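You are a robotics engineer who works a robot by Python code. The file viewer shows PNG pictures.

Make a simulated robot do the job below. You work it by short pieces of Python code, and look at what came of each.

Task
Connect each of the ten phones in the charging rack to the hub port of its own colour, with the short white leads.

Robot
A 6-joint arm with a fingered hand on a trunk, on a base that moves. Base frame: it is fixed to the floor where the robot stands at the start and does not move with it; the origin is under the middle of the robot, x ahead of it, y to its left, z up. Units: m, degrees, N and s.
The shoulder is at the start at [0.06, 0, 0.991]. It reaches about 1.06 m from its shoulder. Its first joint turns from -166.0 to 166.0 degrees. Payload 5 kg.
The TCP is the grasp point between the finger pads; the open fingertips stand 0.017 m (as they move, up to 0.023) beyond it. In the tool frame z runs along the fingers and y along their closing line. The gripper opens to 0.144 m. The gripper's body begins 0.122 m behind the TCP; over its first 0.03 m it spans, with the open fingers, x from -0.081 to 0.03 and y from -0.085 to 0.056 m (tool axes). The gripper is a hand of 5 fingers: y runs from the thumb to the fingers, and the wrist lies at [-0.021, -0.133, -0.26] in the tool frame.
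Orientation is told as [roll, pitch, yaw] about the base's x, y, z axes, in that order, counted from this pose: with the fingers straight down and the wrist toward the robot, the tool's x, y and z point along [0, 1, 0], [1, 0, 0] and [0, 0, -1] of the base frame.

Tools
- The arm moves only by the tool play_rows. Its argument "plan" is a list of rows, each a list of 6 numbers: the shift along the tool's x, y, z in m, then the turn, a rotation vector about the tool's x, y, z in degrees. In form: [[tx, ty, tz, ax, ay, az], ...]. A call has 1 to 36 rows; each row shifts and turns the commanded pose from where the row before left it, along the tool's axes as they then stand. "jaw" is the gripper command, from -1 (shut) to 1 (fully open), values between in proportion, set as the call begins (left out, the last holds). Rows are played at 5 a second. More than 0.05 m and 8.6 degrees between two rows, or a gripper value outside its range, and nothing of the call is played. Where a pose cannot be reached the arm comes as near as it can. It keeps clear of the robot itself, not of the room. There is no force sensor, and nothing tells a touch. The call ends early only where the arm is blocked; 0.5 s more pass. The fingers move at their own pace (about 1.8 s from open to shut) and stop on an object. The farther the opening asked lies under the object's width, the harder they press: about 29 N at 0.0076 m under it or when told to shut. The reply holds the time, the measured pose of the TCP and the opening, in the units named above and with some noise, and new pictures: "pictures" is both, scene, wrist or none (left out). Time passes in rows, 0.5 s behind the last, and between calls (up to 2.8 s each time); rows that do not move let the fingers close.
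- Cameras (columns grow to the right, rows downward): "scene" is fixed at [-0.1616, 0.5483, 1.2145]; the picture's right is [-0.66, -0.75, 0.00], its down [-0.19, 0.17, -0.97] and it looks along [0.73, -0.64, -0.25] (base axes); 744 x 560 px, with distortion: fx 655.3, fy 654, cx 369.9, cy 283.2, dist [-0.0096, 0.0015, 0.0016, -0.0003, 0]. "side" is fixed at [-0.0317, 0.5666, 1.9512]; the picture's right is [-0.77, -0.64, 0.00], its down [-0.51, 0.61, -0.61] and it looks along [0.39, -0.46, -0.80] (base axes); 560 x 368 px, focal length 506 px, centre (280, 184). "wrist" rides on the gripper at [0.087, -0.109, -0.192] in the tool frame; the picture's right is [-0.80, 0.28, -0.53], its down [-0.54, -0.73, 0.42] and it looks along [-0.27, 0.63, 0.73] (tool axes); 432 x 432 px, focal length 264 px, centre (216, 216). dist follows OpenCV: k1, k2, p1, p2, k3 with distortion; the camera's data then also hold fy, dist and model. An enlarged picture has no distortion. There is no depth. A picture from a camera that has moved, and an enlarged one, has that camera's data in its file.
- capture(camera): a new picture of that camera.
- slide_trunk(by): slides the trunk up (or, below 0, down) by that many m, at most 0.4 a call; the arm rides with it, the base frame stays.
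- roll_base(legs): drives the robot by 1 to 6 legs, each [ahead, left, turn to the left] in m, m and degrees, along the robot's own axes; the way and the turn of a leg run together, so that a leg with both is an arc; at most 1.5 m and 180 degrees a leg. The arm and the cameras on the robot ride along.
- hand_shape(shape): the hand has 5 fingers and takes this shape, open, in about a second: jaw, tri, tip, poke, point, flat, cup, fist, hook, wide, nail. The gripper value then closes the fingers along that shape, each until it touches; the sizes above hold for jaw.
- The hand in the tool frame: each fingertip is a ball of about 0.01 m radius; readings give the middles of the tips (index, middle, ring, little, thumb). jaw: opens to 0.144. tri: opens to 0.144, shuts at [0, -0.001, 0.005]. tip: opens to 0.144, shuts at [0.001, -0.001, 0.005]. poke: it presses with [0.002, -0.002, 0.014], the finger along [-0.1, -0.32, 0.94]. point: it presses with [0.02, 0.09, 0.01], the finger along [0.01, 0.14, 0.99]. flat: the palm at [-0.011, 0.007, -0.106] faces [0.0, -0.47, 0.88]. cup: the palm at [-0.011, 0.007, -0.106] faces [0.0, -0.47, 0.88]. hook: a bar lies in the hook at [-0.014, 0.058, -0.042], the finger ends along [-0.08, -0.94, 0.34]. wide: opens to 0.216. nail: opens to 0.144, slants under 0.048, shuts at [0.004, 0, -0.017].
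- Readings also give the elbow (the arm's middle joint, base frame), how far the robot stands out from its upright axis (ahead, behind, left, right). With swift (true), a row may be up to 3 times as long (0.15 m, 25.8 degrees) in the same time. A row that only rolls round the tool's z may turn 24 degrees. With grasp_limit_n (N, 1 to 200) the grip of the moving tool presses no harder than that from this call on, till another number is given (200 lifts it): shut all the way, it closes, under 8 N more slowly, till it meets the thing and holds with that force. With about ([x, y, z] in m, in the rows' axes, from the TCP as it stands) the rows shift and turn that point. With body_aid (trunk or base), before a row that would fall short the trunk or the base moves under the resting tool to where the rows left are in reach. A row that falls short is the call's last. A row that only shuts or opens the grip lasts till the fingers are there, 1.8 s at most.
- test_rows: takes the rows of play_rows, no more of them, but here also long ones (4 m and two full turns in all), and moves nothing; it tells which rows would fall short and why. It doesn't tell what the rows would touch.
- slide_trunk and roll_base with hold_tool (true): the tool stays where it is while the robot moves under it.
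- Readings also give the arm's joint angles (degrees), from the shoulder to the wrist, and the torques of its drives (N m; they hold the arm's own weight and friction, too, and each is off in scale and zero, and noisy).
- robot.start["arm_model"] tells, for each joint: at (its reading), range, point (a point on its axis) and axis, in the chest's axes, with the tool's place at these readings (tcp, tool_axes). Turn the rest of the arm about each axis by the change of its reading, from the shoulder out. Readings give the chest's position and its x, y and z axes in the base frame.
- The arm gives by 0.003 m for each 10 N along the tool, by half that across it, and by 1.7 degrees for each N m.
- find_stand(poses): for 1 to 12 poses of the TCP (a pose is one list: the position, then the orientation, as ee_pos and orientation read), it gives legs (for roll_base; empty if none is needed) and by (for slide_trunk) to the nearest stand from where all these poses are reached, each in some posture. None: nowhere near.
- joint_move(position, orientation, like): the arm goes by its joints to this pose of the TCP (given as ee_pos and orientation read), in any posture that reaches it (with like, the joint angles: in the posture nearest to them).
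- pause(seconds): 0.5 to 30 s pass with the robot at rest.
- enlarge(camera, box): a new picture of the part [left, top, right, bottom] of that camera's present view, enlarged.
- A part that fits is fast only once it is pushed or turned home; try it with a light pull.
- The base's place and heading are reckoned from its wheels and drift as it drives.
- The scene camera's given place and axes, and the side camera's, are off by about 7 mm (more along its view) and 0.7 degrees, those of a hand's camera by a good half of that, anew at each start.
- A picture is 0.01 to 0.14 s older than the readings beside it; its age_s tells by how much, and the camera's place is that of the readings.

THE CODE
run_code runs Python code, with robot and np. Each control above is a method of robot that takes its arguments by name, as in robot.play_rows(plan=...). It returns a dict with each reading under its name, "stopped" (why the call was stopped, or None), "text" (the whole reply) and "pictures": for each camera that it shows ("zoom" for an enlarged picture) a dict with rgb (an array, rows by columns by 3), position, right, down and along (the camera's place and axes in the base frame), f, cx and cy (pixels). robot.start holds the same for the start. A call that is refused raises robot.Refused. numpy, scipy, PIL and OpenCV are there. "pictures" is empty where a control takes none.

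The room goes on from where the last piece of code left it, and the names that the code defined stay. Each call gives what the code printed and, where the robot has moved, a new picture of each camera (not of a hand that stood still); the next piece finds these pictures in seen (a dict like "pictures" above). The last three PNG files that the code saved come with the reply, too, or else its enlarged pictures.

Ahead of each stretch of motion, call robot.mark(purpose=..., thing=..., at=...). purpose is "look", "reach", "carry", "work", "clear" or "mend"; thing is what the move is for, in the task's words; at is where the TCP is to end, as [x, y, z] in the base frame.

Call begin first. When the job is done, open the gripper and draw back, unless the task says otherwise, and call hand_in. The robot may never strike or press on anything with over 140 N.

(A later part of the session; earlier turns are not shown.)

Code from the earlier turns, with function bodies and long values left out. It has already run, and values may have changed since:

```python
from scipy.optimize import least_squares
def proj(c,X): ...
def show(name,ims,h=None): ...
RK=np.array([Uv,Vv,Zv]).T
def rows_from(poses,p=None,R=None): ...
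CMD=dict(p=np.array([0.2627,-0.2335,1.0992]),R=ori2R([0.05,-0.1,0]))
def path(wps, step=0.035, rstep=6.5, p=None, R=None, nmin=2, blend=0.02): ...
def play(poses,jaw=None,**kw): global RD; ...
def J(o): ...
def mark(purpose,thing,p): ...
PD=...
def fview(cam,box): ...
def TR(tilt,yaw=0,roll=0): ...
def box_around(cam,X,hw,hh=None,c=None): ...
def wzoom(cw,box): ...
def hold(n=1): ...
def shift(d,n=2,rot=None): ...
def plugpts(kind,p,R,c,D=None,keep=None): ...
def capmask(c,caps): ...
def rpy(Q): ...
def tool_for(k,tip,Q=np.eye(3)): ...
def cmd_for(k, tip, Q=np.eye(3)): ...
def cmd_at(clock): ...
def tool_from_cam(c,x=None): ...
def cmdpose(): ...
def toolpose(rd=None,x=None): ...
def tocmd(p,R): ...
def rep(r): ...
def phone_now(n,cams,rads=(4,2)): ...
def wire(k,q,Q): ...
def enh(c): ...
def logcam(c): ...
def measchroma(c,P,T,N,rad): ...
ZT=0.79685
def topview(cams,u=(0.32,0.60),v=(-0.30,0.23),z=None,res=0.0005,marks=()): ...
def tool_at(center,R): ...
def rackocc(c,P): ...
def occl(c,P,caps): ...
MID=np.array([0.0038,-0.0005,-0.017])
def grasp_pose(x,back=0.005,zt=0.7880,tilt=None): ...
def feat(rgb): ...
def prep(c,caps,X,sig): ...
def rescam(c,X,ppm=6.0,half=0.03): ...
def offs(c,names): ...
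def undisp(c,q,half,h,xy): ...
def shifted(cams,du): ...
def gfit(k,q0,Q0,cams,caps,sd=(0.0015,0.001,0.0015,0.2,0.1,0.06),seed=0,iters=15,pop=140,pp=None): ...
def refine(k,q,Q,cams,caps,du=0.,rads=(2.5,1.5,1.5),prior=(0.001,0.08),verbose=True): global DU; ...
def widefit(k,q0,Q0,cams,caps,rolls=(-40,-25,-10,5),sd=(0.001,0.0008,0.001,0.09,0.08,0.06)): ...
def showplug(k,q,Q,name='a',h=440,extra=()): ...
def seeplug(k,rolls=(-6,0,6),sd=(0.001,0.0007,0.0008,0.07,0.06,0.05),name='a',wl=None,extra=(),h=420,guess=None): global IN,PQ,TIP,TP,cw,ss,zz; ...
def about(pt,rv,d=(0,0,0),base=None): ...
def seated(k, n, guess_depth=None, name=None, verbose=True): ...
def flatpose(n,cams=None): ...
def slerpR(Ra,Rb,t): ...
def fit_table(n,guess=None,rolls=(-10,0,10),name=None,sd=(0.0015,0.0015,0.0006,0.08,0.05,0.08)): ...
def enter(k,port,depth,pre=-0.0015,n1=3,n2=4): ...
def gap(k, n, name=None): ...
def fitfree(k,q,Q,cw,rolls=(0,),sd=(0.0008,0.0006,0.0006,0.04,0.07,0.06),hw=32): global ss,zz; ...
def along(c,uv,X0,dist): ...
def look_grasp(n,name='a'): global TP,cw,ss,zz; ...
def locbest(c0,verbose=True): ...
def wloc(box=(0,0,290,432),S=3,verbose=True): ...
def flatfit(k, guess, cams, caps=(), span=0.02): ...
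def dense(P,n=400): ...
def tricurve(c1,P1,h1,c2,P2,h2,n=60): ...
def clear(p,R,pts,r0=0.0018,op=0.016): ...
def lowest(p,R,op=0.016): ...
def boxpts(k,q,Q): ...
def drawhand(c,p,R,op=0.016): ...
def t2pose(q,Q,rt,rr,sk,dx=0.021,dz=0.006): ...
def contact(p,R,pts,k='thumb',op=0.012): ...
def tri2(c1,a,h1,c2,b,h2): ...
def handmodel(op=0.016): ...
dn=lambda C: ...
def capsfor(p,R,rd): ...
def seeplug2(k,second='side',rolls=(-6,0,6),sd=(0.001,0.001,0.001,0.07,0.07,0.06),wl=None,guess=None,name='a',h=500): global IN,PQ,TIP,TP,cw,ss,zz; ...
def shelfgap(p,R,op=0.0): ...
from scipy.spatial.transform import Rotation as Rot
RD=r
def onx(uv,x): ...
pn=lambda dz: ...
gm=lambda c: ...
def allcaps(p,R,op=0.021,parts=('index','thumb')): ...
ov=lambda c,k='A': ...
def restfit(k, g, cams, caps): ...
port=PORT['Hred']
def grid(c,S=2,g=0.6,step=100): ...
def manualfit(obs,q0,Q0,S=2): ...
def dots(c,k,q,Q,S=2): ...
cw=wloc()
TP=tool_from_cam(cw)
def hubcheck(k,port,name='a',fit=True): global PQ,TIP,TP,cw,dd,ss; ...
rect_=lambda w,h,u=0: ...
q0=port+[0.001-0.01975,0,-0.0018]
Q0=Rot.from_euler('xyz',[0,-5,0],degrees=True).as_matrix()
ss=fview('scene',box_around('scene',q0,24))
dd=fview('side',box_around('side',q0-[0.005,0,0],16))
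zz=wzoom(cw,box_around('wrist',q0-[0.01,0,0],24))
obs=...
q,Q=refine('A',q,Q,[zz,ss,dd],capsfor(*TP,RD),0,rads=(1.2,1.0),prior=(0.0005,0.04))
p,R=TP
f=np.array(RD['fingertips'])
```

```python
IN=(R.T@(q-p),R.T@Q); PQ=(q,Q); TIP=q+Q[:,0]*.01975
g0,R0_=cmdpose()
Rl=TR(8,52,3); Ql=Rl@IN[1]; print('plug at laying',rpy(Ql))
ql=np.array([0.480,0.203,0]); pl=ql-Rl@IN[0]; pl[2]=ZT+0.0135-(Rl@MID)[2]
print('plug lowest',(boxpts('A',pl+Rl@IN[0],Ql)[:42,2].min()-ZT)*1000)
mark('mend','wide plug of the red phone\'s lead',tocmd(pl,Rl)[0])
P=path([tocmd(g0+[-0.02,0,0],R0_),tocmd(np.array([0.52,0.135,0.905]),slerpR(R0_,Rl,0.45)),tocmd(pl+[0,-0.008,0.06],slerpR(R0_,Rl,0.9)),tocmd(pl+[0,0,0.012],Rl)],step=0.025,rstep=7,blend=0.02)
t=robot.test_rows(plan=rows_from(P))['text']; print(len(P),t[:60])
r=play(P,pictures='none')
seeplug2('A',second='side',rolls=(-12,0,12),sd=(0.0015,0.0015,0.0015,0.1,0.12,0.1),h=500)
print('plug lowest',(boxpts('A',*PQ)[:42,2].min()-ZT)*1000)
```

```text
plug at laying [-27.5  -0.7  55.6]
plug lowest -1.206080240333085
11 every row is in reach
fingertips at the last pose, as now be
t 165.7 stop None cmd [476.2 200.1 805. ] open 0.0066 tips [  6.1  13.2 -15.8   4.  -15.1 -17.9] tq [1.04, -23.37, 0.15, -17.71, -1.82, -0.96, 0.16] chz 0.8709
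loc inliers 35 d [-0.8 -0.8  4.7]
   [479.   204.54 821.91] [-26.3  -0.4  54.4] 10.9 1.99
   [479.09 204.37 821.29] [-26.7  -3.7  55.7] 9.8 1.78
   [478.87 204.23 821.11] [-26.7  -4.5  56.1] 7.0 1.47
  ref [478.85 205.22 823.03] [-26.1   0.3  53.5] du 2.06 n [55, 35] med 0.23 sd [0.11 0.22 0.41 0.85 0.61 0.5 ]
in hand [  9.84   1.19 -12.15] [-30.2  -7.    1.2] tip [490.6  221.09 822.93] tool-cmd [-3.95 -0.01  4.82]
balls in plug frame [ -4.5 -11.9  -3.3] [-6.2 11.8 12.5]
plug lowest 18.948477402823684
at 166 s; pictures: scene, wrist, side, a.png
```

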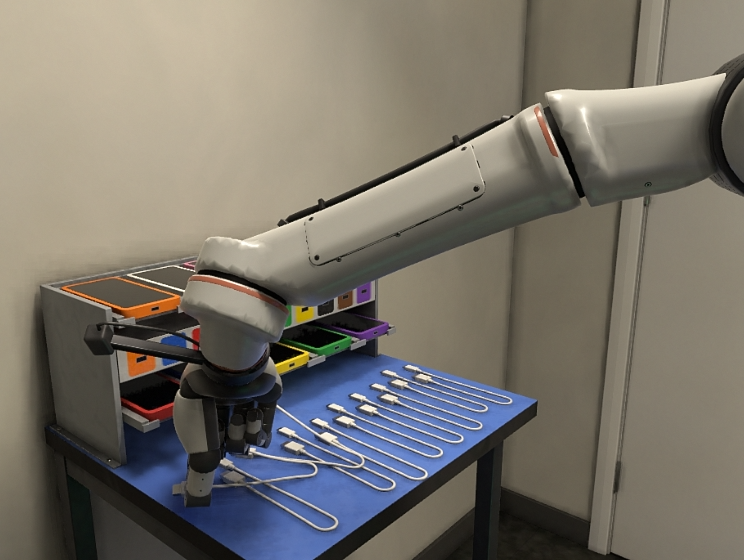

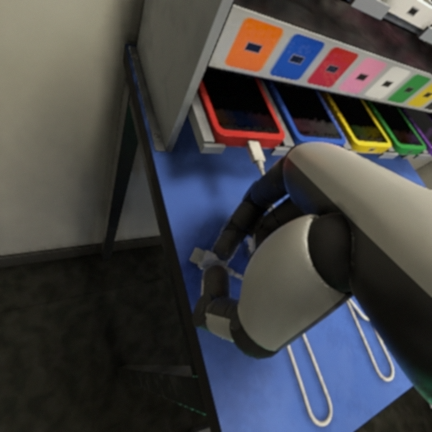

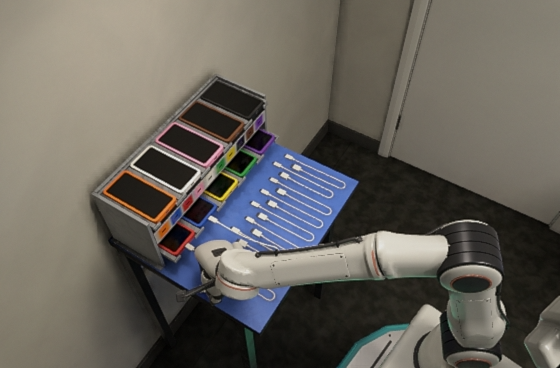

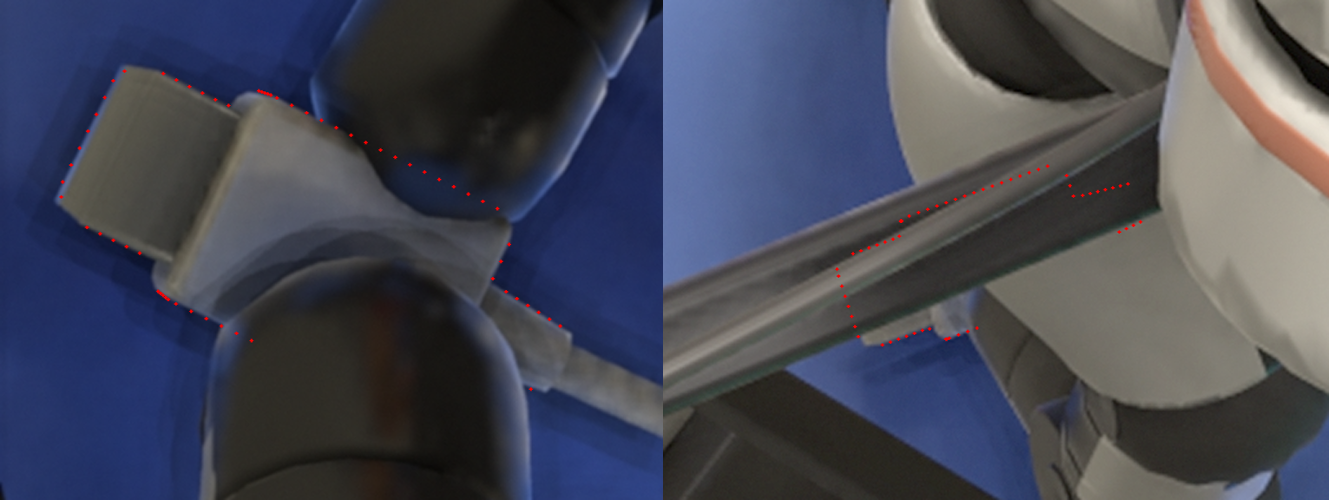

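```python
r=play(shift([0,0,-0.0105],3),pictures='none')
g0,R0_=cmdpose(); mid0=g0+R0_@MID; Rn=TR(8,54,-2)
r=play(hold(1)+path([tocmd(mid0+[0,0,0.001]-Rn@MID,Rn)],nmin=2),jaw=J(0.024),pictures='none')
cw=wloc(box=(100,0,432,330)); TP=tool_from_cam(cw); p,R=TP; print((p-cmdpose()[0])*1000); f=np.array(RD['fingertips'])
q=np.r_[0.482,0.206,ZT+.005]
zz=wzoom(cw,box_around('wrist',q,50)); sA=fview('scene',box_around('scene',q,60))
show('a',[zz,enh(sA)],600)
```

```text
t 166.5 stop None cmd [476.1 200.1 794.4] open 0.0056 tips [  6.1  13.2 -15.8   4.  -15.1 -17.9] tq [1.05, -23.51, 0.36, -17.94, -1.85, -0.91, 0.1] chz 0.8709
t 168.6 stop None cmd [477.4 199.1 795.5] open 0.0241 tips [  4.   22.8 -16.3   2.7 -24.7 -18.1] tq [0.62, -22.61, 0.46, -17.72, -2.0, -0.73, 0.02] chz 0.8709
loc inliers 277 d [ 1.7 -1.9  2.3]
[-0.3242 -0.7489  1.5539]
at 169 s; pictures: scene, wrist, side, a.png
```

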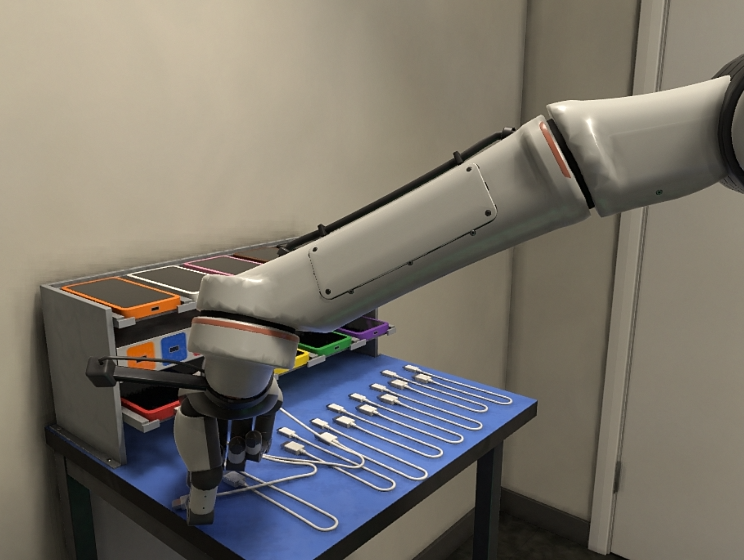

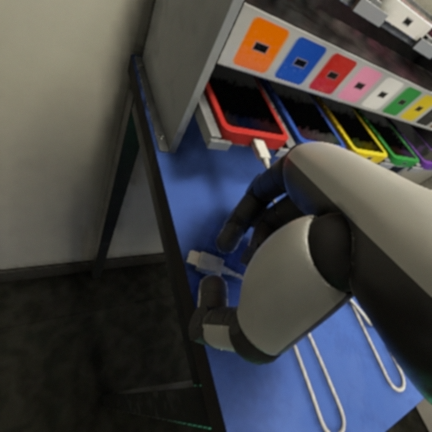

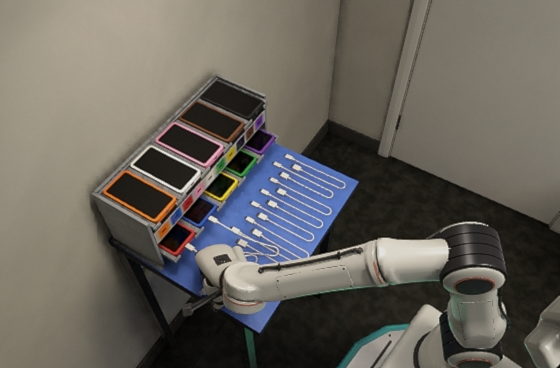

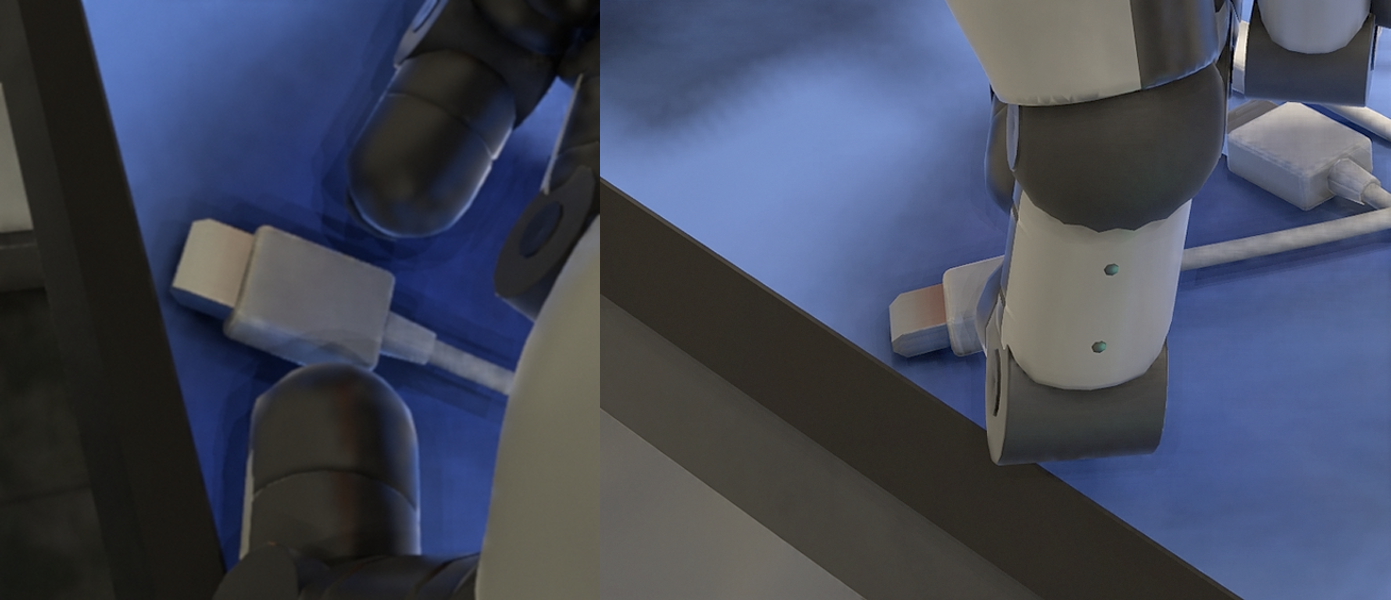

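```python
zz=wzoom(cw,box_around('wrist',q,32)); sA=fview('scene',box_around('scene',q,40))
q,Q=restfit('A',[.4825,.206,np.radians(57),np.radians(1),0],[zz,sA],allcaps(*TP,op=0.024))
yaw=np.degrees(np.arctan2(Q[1,0],Q[0,0])); bias=(p-cmdpose()[0])*[1,1,0]
Rg=TR(8,yaw-1,-2.5); c=q-Q[:,0]*0.018; g=c-Rg@MID; g[2]=ZT+0.0088-(Rg@MID)[2]
mark('reach','wide plug of the red phone\'s lead',tocmd(g,Rg)[0])
r=play(path([tocmd(g-bias+[0,0,0.005],Rg),tocmd(g-bias,Rg)],step=0.008,nmin=3,blend=0.003),pictures='none')
r=play(hold(3),jaw=-1,grasp_limit_n=10,pictures='none')
cw=wloc(box=(100,0,432,330)); TP=tool_from_cam(cw); p,R=TP; print((p-cmdpose()[0])*1000); f=np.array(RD['fingertips'])
zz=wzoom(cw,box_around('wrist',q-Q[:,0]*.008,32)); sA=fview('scene',box_around('scene',q,40))
show('a',[ov(zz),ov(sA)],600)
```

```text
rest [482.7 203.6 802.3] [-2.9  5.8 58.5] 45.2
t 169.6 stop None cmd [474.  187.2 788.3] open 0.0248 tips [  4.   22.8 -16.3   3.3 -22.8 -18.8] tq [1.5, -20.18, 0.19, -16.46, -1.58, -0.62, -0.05] chz 0.871
t 171.3 stop None cmd [474.  187.2 788.3] open 0.0013 tips [  5.8   6.5 -17.3   4.1 -12.9 -19.3] tq [0.44, -21.83, -0.28, -17.06, -1.75, -0.64, 0.03] chz 0.8709
loc inliers 253 d [ 2.1 -0.7  1. ]
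[-0.2138 -0.7641  2.0905]
at 171 s; pictures: scene, wrist, side, a.png
```

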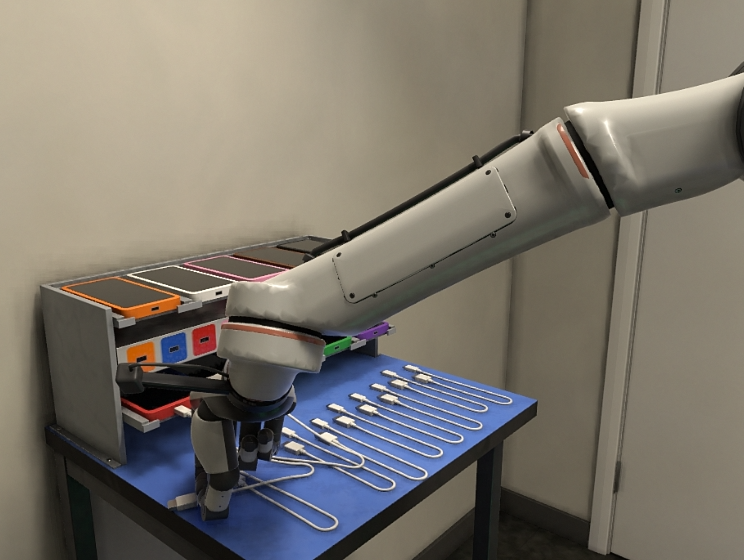

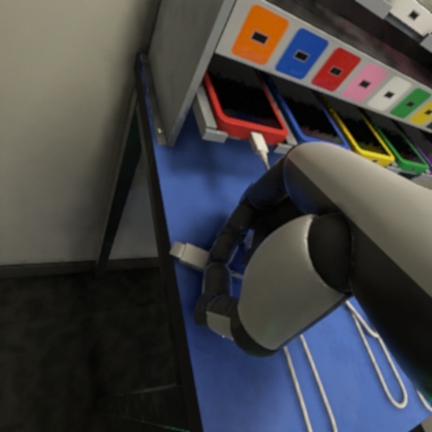

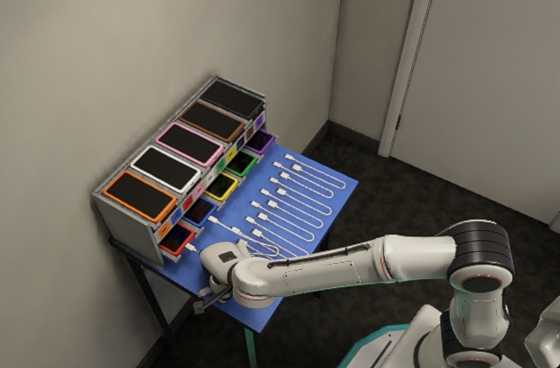

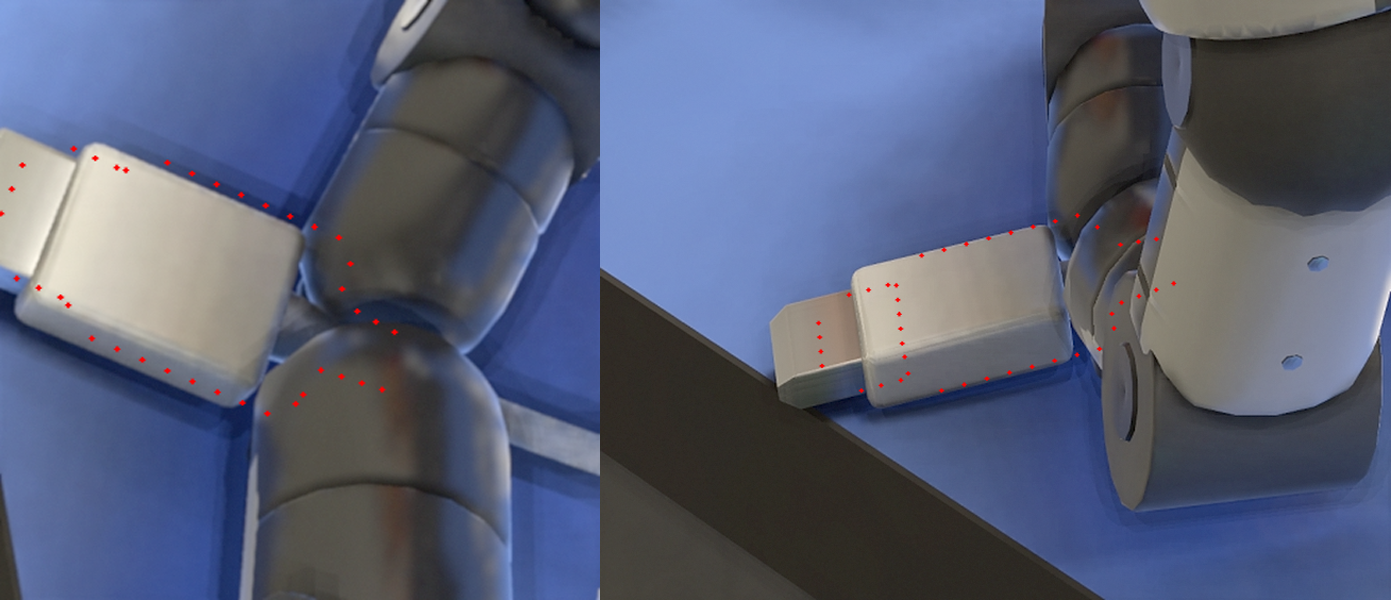

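```python
g0,R0_=cmdpose(); mid0=g0+R0_@MID; Rn=TR(10,45,0)
r=play(path([tocmd(g0+[0,0,0.008],R0_),tocmd(mid0+[0,-0.004,0.024]-Rn@MID,Rn)],step=0.008,nmin=4,blend=0.003),pictures='none')
cw=wloc(box=(100,0,432,330))
IN=(MID+TR(8).T@np.array([0.023,0,-0.008]),TR(8).T)
seeplug2('A',second='scene',rolls=(-12,0,12),sd=(0.002,0.002,0.003,0.1,0.15,0.1),wl=cw,h=560)
```

```text
t 172.6 stop None cmd [473.4 184.1 812.2] open 0.0001 tips [  4.3   6.3 -15.6   2.9 -13.6 -19.6] tq [1.44, -22.21, -0.12, -18.39, -2.0, -0.62, 0.06] chz 0.8709
loc inliers 379 d [-1.3 -1.5  2.3]
   [487.03 203.05 824.04] [-2.4  5.5 50.9] 56.6 0.08
   [487.15 202.92 823.92] [-2.2  5.5 50.9] 56.5 0.22
   [486.96 203.04 824.03] [-1.6  5.5 51. ] 56.3 0.03
  ref [487.02 202.95 823.98] [-1.6  5.4 51. ] du 0.16 n [70, 60] med 0.25 sd [0.12 0.06 0.08 0.19 0.17 0.17]
in hand [24.56 -3.82 -6.43] [-2.3  0.6  6.1] tip [499.39 218.23 822.11] tool-cmd [-0.08 -0.14  1.07]
balls in plug frame [-22.9  -7.9   3. ] [-23.2  12.    7.3]
at 173 s; pictures: scene, wrist, side, a.png
```

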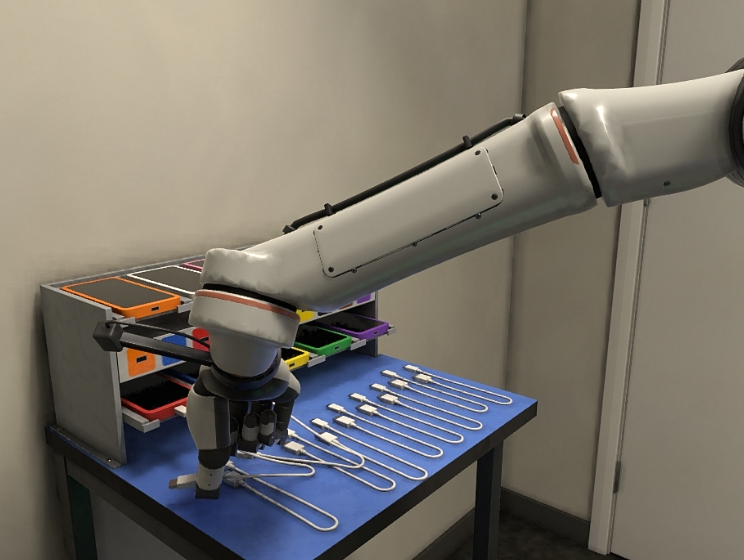

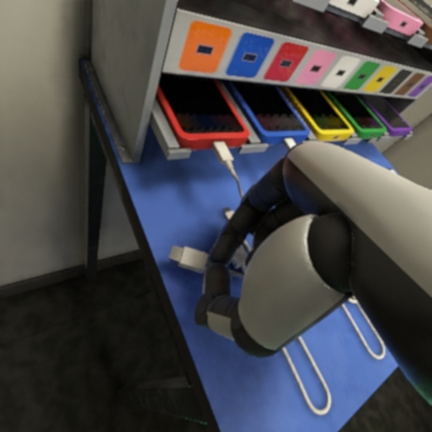

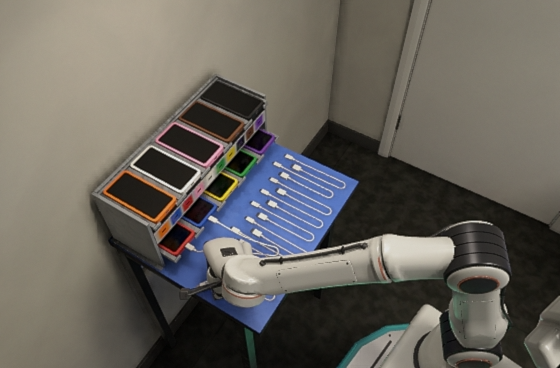

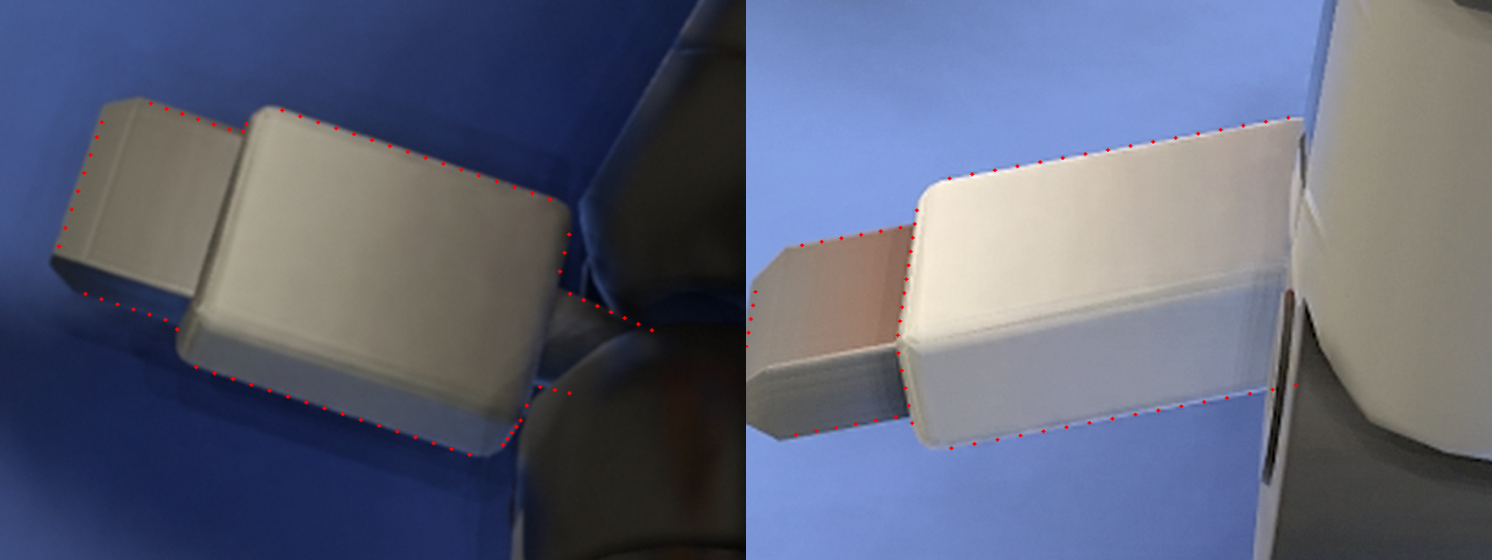

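```python
pf,Rf=tool_for('A',port+[0.012,0,0]); print(shelfgap(pf,Rf,0.0))
pt,Rt=tool_for('A',port+[-0.014,0,0]); g0,R0_=cmdpose()
P=path([tocmd(g0+[0.012,-0.008,0.06],slerpR(R0_,Rt,0.4)),tocmd(pt+[-0.035,0.035,-0.004],slerpR(R0_,Rt,0.9)),tocmd(pt,Rt)],step=0.025,rstep=7,blend=0.025); print(len(P))
mark('carry','wide plug of the red phone\'s lead',P[-1][0])
r=play(P,pictures='none')
seeplug2('A',second='scene',rolls=(-10,0,10),sd=(0.0015,0.0015,0.002,0.1,0.12,0.1),h=560); print((TIP-port)*1000)
```

```text
{'index': 19.7, 'thumb': 10.4, 'middle': 34.2, 'ring': 59.1, 'little': 79.4, 'palm': 37.8}
10
t 175.1 stop None cmd [560.   78.4 912.1] open 0.0001 tips [  4.3   6.3 -15.6   2.9 -13.6 -19.6] tq [0.84, -28.91, 0.38, -17.34, -2.66, -0.95, 0.02] chz 0.8709
loc inliers 130 d [ 0.1 -0.7 -0.4]
   [581.97  78.64 926.43] [-4.9 -6.8  3.1] 23.2 -0.28
   [582.2   78.95 927.15] [-2.7 -7.6  3.4] 22.3 -0.06
   [582.59  78.6  926.39] [-4.4 -4.8  2.3] 22.0 0.23
  ref [582.31  79.14 927.56] [-7.5 -7.7  3.6] du -0.02 n [64, 0] med 0.4 sd [0.32 0.23 0.47 1.89 1.69 0.6 ]
in hand [25.02 -4.67 -7.78] [-9.9 -7.  10.1] tip [601.84  80.38 930.22] tool-cmd [-0.03 -0.89  1.12]
balls in plug frame [-23.2  -7.7   3.8] [-21.6  11.4  10.5]
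[-14.0612   1.0661   5.2166]
at 175 s; pictures: scene, wrist, side, a.png
```

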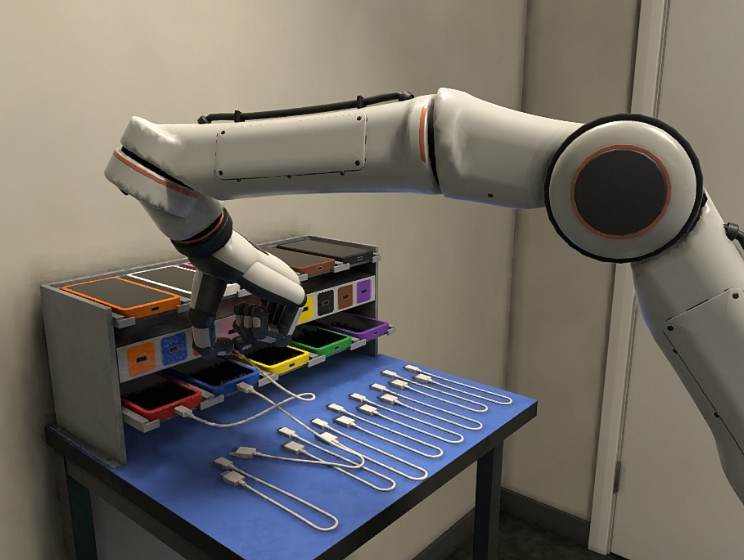

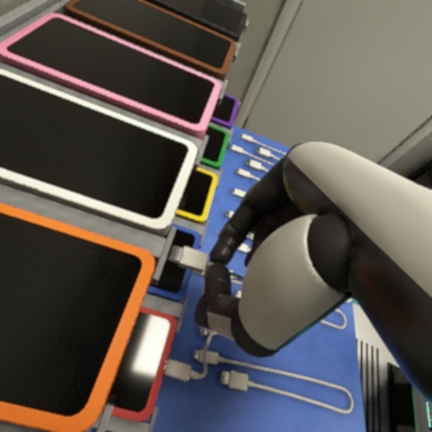

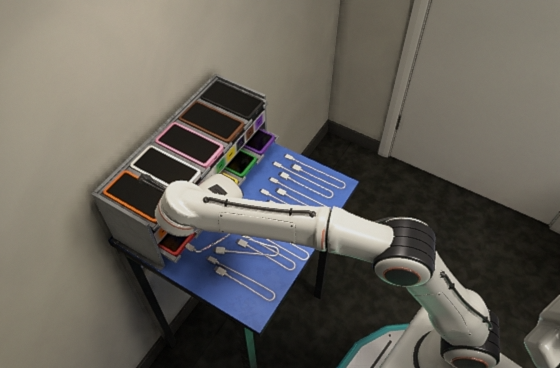

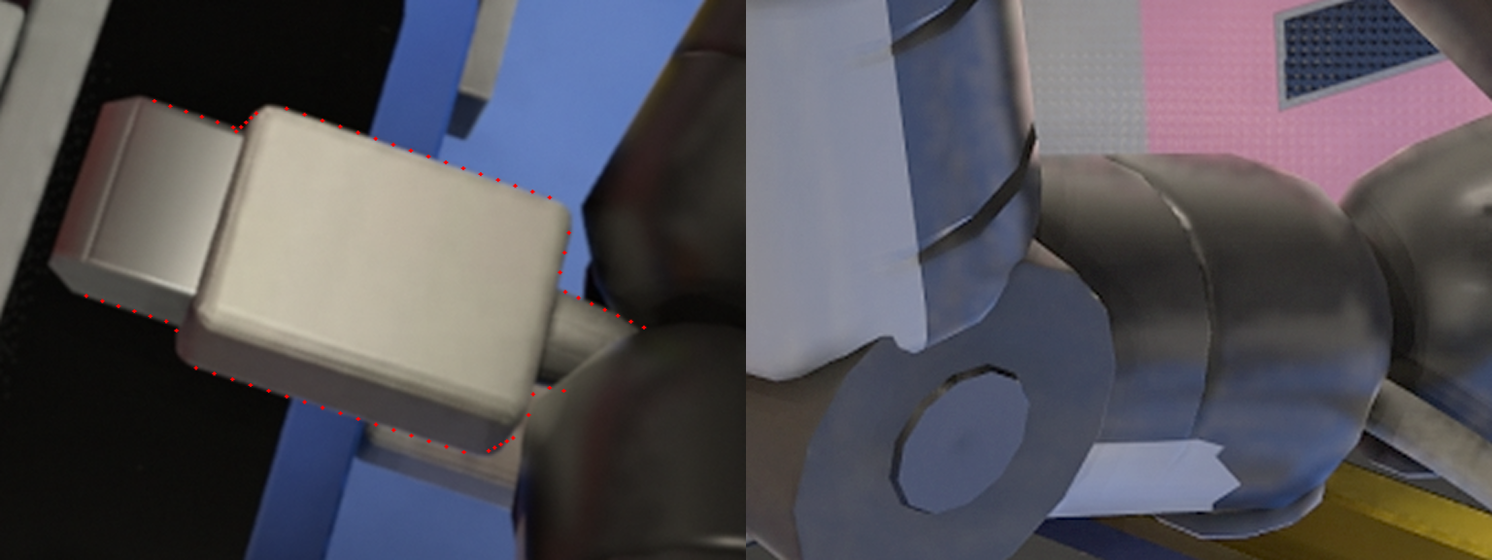

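```python
IN=(np.array([24.56,-3.82,-6.43])/1000, TR(15).T@Rot.from_euler('xyz',[-2.3,0.6,6.1],degrees=True).as_matrix())
def pivotfit(k,name='a',prior=(0.0003,0.03),rads=(2.5,1.2,1.2),wl=None):
    # wrist picture alone: the plug may slide along its axis, shift a little and pivot at the pinch; no change along the view ray
    global IN,cw,TP,zz,PQ,TIP
    cw=wloc() if wl is None else wl; p,R=tool_from_cam(cw); TP=(p,R); q0,Q0=p+R@IN[0],R@IN[1]
    zz=wzoom(cw,box_around('wrist',q0,32)); c=rescam(zz,q0,6.0); caps=capsfor(p,R,RD)
    d=q0-c['p']; d/=np.linalg.norm(d); a=Q0[:,0]; n=np.cross(d,a); n/=np.linalg.norm(n); m=np.cross(a,n); piv=q0-a*0.019
    def un(x):
        Rr=Rot.from_rotvec(m*x[2]+a*x[3]).as_matrix(); return piv+a*x[0]+n*x[1]+Rr@(q0-piv),Rr@Q0
    x=np.zeros(4)
    for rad in rads:
        P,T,N,part,keep=plugpts(k,*un(x),c); mm,nn,ok=measchroma(c,P,T,N,rad); ok&=~occl(c,P,caps)
        s=least_squares(lambda x:np.r_[np.sum((proj(c,plugpts(k,*un(x),c,keep=keep)[0])-mm)*nn,1)[ok],x[3]/prior[1],x[0]/0.01,x[1]/0.003,x[2]/.2],x,loss='cauchy',f_scale=.5,x_scale=[1e-3,1e-3,.05,.05]); x=s.x
    q,Q=un(x); L=PD[k]['l']+PD[k]['ml']; PQ=(q,Q); TIP=q+Q[:,0]*L
    print('slide %.2f side %.2f pivot %.1f roll %.1f'%(x[0]*1e3,x[1]*1e3,np.degrees(x[2]),np.degrees(x[3])),'n',ok.sum(),'med',round(np.median(np.abs(s.fun[:-4])),2),'n dir',np.round(n,2),'tip',np.round(TIP*1e3,2),rpy(Q),'tool-cmd',np.round((p-cmdpose()[0])*1000,2))
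    if name: show(name,[dots(zz,k,q,Q)],600)
    return (R.T@(q-p),R.T@Q)
IN2=pivotfit('A',wl=cw); print((TIP-port)*1000)
```

```text
slide 0.01 side 0.11 pivot -0.7 roll -1.0 n 50 med 0.24 n dir [ 0.   -0.9   0.43] tip [601.9   78.66 925.94] [-0.8  0.3  0.6] tool-cmd [-0.03 -0.89  1.12]
[-14.0042  -0.649    0.9445]
at 175 s; pictures: a.png
```

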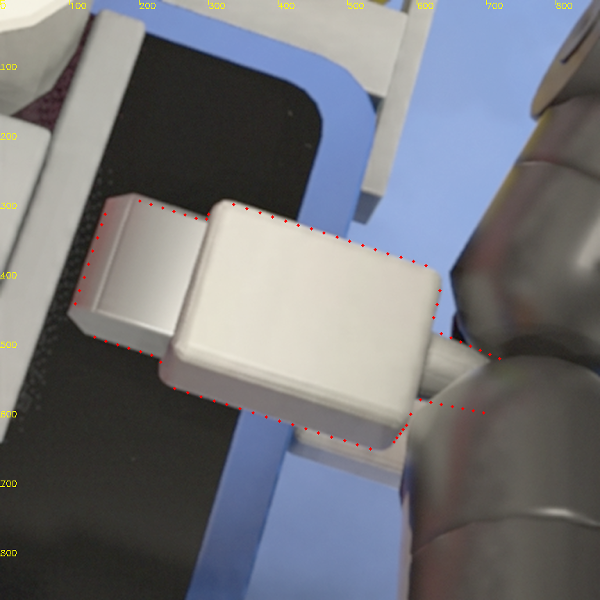

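```python
IN=IN2
mark('work','wide plug into the red hub port',cmd_for('A',port+[0.012,0,0])[0])
r=play(enter('A',port,0.004,pre=-0.002,n1=3,n2=3),pictures='none')
IN2=pivotfit('A',rads=(5,2.5,1.2)); print((TIP-port)*1000)
```

```text
t 176.9 stop None cmd [578.1  79.7 910.9] open 0.0001 tips [  4.3   6.3 -15.6   1.7 -12.4 -19.2] tq [1.98, -29.96, 0.09, -17.8, -2.75, -1.83, 0.22] chz 0.8709
loc inliers 120 d [ 0.7 -0.7  0.9]
slide -0.76 side -0.08 pivot 2.1 roll 0.0 n 22 med 0.38 n dir [ 0.   -0.91  0.41] tip [618.48  79.38 924.57] [ 0.1 -0.9 -1.8] tool-cmd [-0.72  0.28  0.14]
[ 2.5824  0.0689 -0.4258]
at 177 s; pictures: scene, wrist, side, a.png
```

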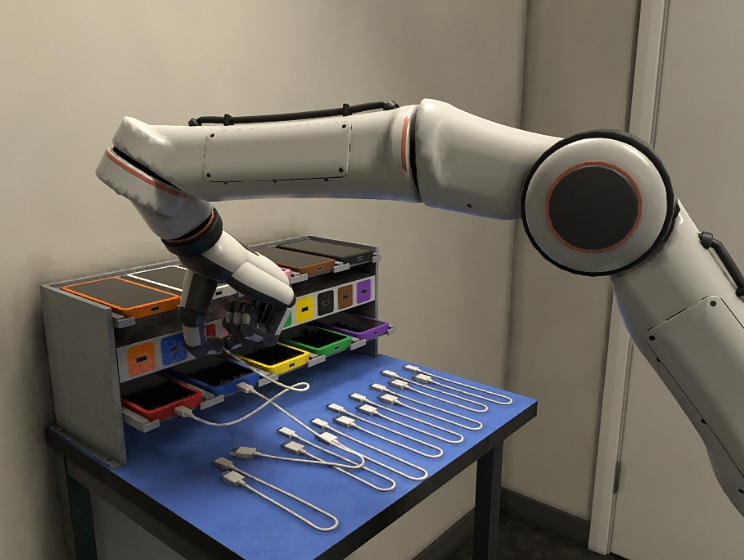

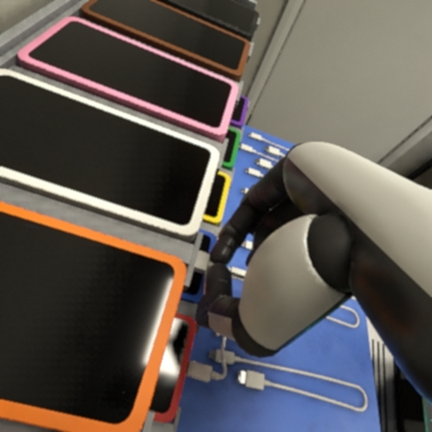

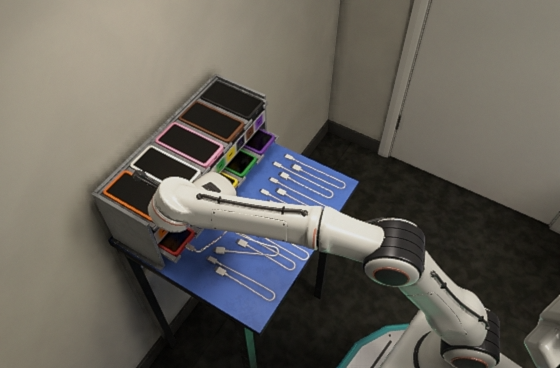

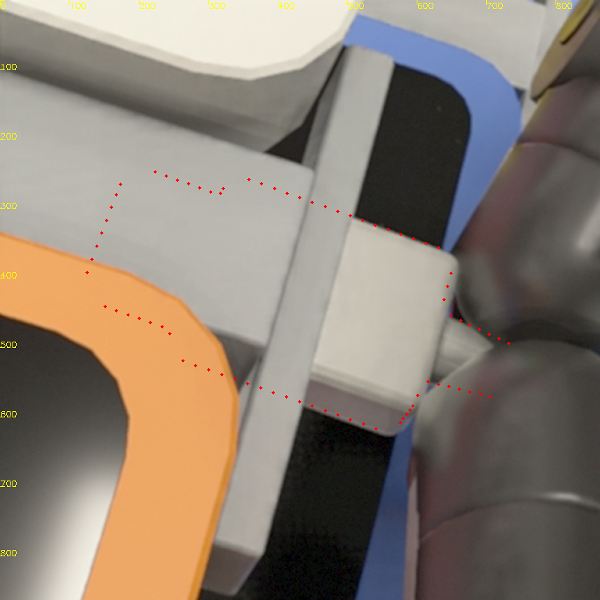

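```python
IN=IN2
r=play(shift([0.005,-0.0003,0],3),pictures='none')
IN2=pivotfit('A',rads=(5,2.5,1.2)); print((TIP-port)*1000)
```

```text
t 177.8 stop None cmd [583.1  79.4 910.9] open 0.0001 tips [  4.3   6.3 -15.6   0.7 -12.7 -18.6] tq [1.51, -30.57, -0.23, -18.96, -3.04, -2.74, 0.32] chz 0.8709
loc inliers 121 d [-0.6 -0.1  0.5]
slide -0.22 side -0.15 pivot 0.1 roll 0.0 n 8 med 0.18 n dir [-0.04 -0.91  0.41] tip [622.23  79.04 925.01] [ 0.2 -1.  -2. ] tool-cmd [-1.76  0.25  0.58]
[ 6.3313 -0.2654  0.0107]
at 178 s; pictures: scene, wrist, side, a.png
```

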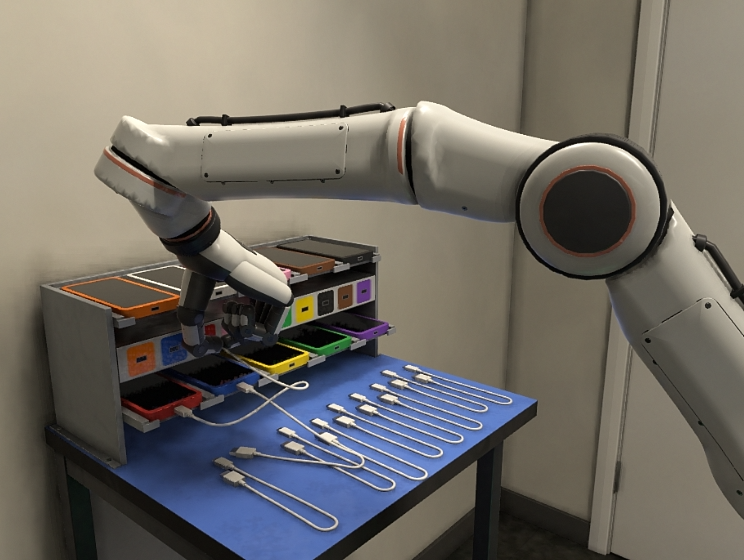

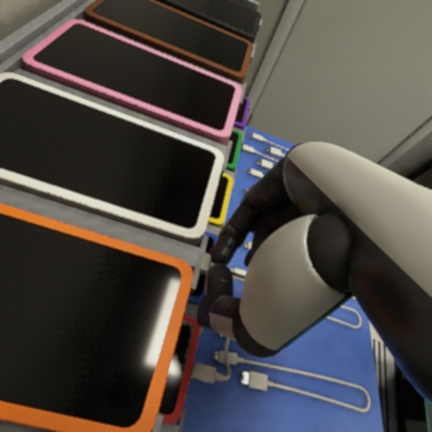

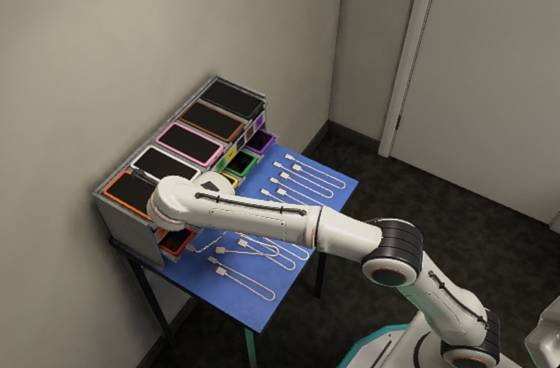

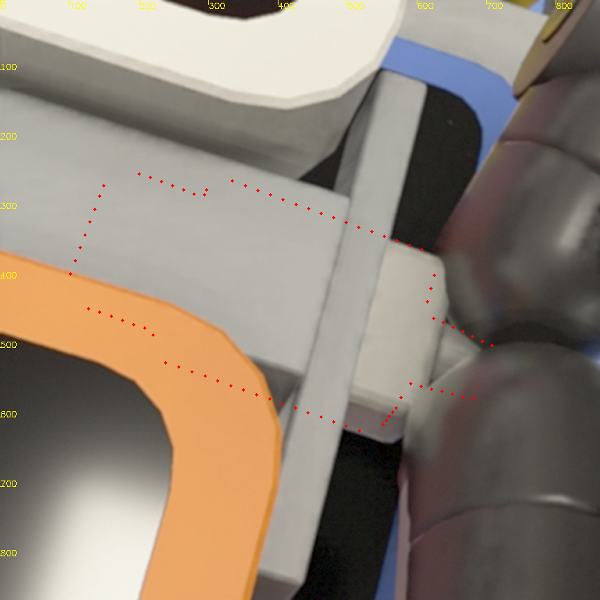

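```python
r=play(shift([0.0065,0,-0.0002],3),pictures='none')
cw=wloc(); TP=tool_from_cam(cw); print('tool',TP[0]*1000,'tool-cmd',(TP[0]-cmdpose()[0])*1000)
qs=port-[0.01103,0,0]
zz=wzoom(cw,box_around('wrist',qs-[0.01,0,0],32)); ss=fview('scene',box_around('scene',qs,34)); dd=fview('side',box_around('side',qs,20))
show('a',[dots(zz,'A',qs,np.eye(3)),dots(ss,'A',qs,np.eye(3))],640)
```

```text
t 178.7 stop None cmd [589.6  79.4 910.7] open 0.0001 tips [  4.6   7.2 -15.6   0.7 -12.7 -18.6] tq [1.55, -29.79, 0.34, -19.69, -3.12, -3.62, 0.41] chz 0.871
loc inliers 108 d [-0.7 -1.   0.5]
tool [586.3117  79.3586 911.2333] tool-cmd [-3.3184 -0.0509  0.5417]
at 179 s; pictures: scene, wrist, side, a.png
```

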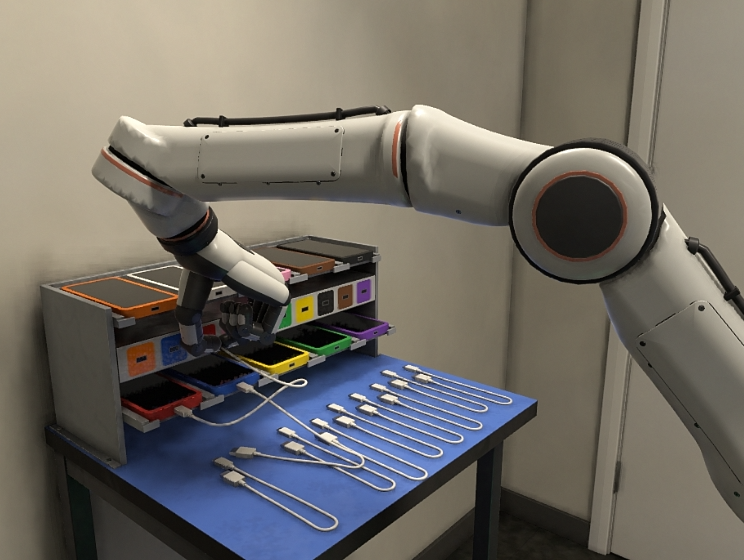

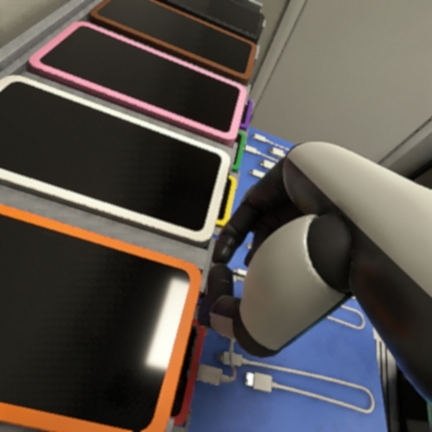

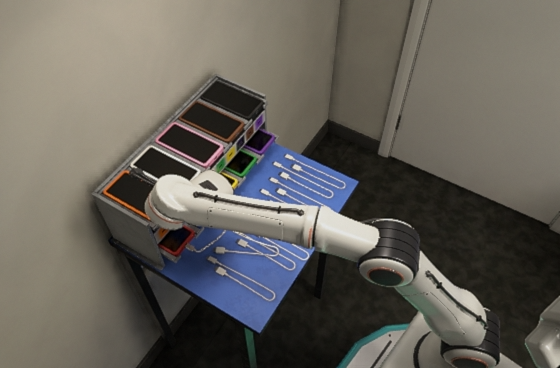

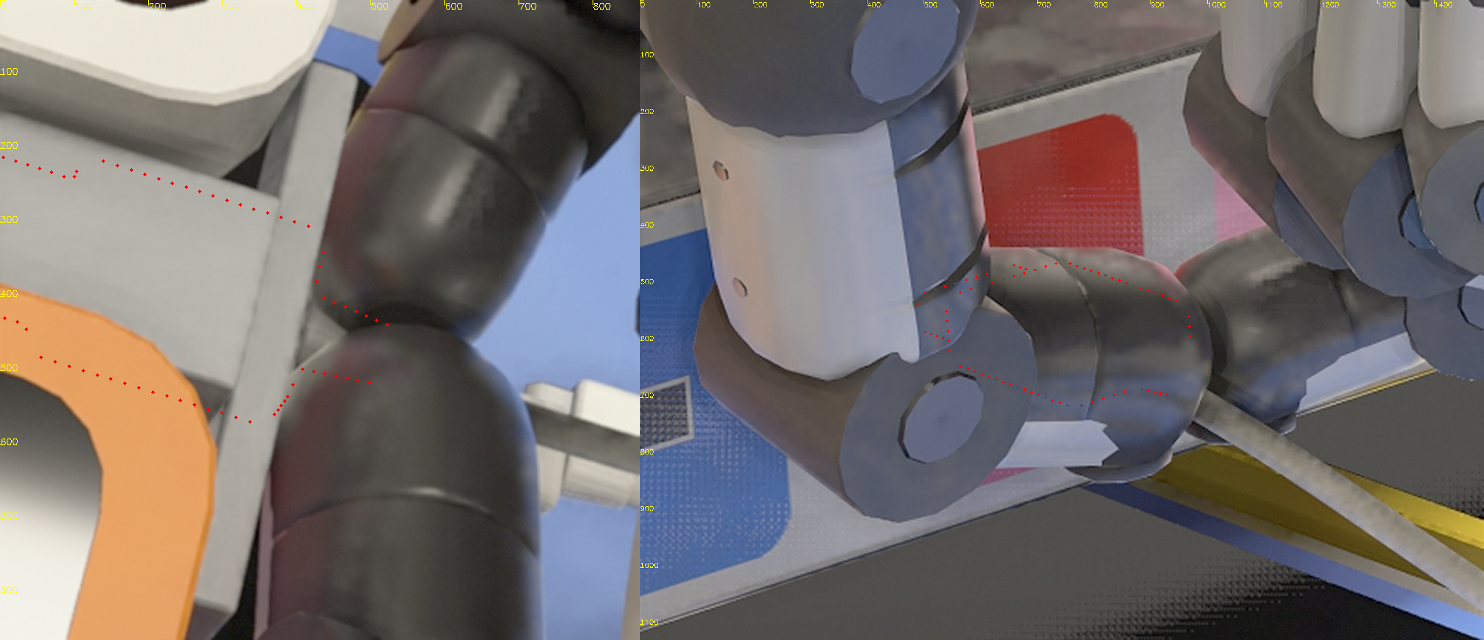

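```python
r=play(shift([0.0015,0,0],1),pictures='none')
r=play(shift([-0.0093,0,0],3),pictures='none')
cw=wloc(); TP=tool_from_cam(cw); print('tool',TP[0]*1000,'tool-cmd',(TP[0]-cmdpose()[0])*1000)
zz=wzoom(cw,box_around('wrist',qs-[0.01,0,0],32))
show('a',[dots(zz,'A',qs,np.eye(3))],640)
```

```text
t 179.1 stop None cmd [591.1  79.4 910.7] open 0.0001 tips [  4.6   7.2 -15.6   0.7 -12.7 -18.6] tq [1.44, -29.01, 0.03, -21.3, -3.18, -4.15, 0.53] chz 0.8706
t 180.2 stop None cmd [581.8  79.4 910.7] open 0.0001 tips [  4.3   6.3 -16.4   3.1 -13.1 -19.4] tq [0.55, -29.29, -0.22, -17.1, -1.99, -0.31, -0.17] chz 0.8704
loc inliers 105 d [-1.7 -0.4  0.6]
tool [583.806   79.3709 910.9258] tool-cmd [ 2.0065 -0.014   0.2198]
at 180 s; pictures: scene, wrist, side, a.png
```

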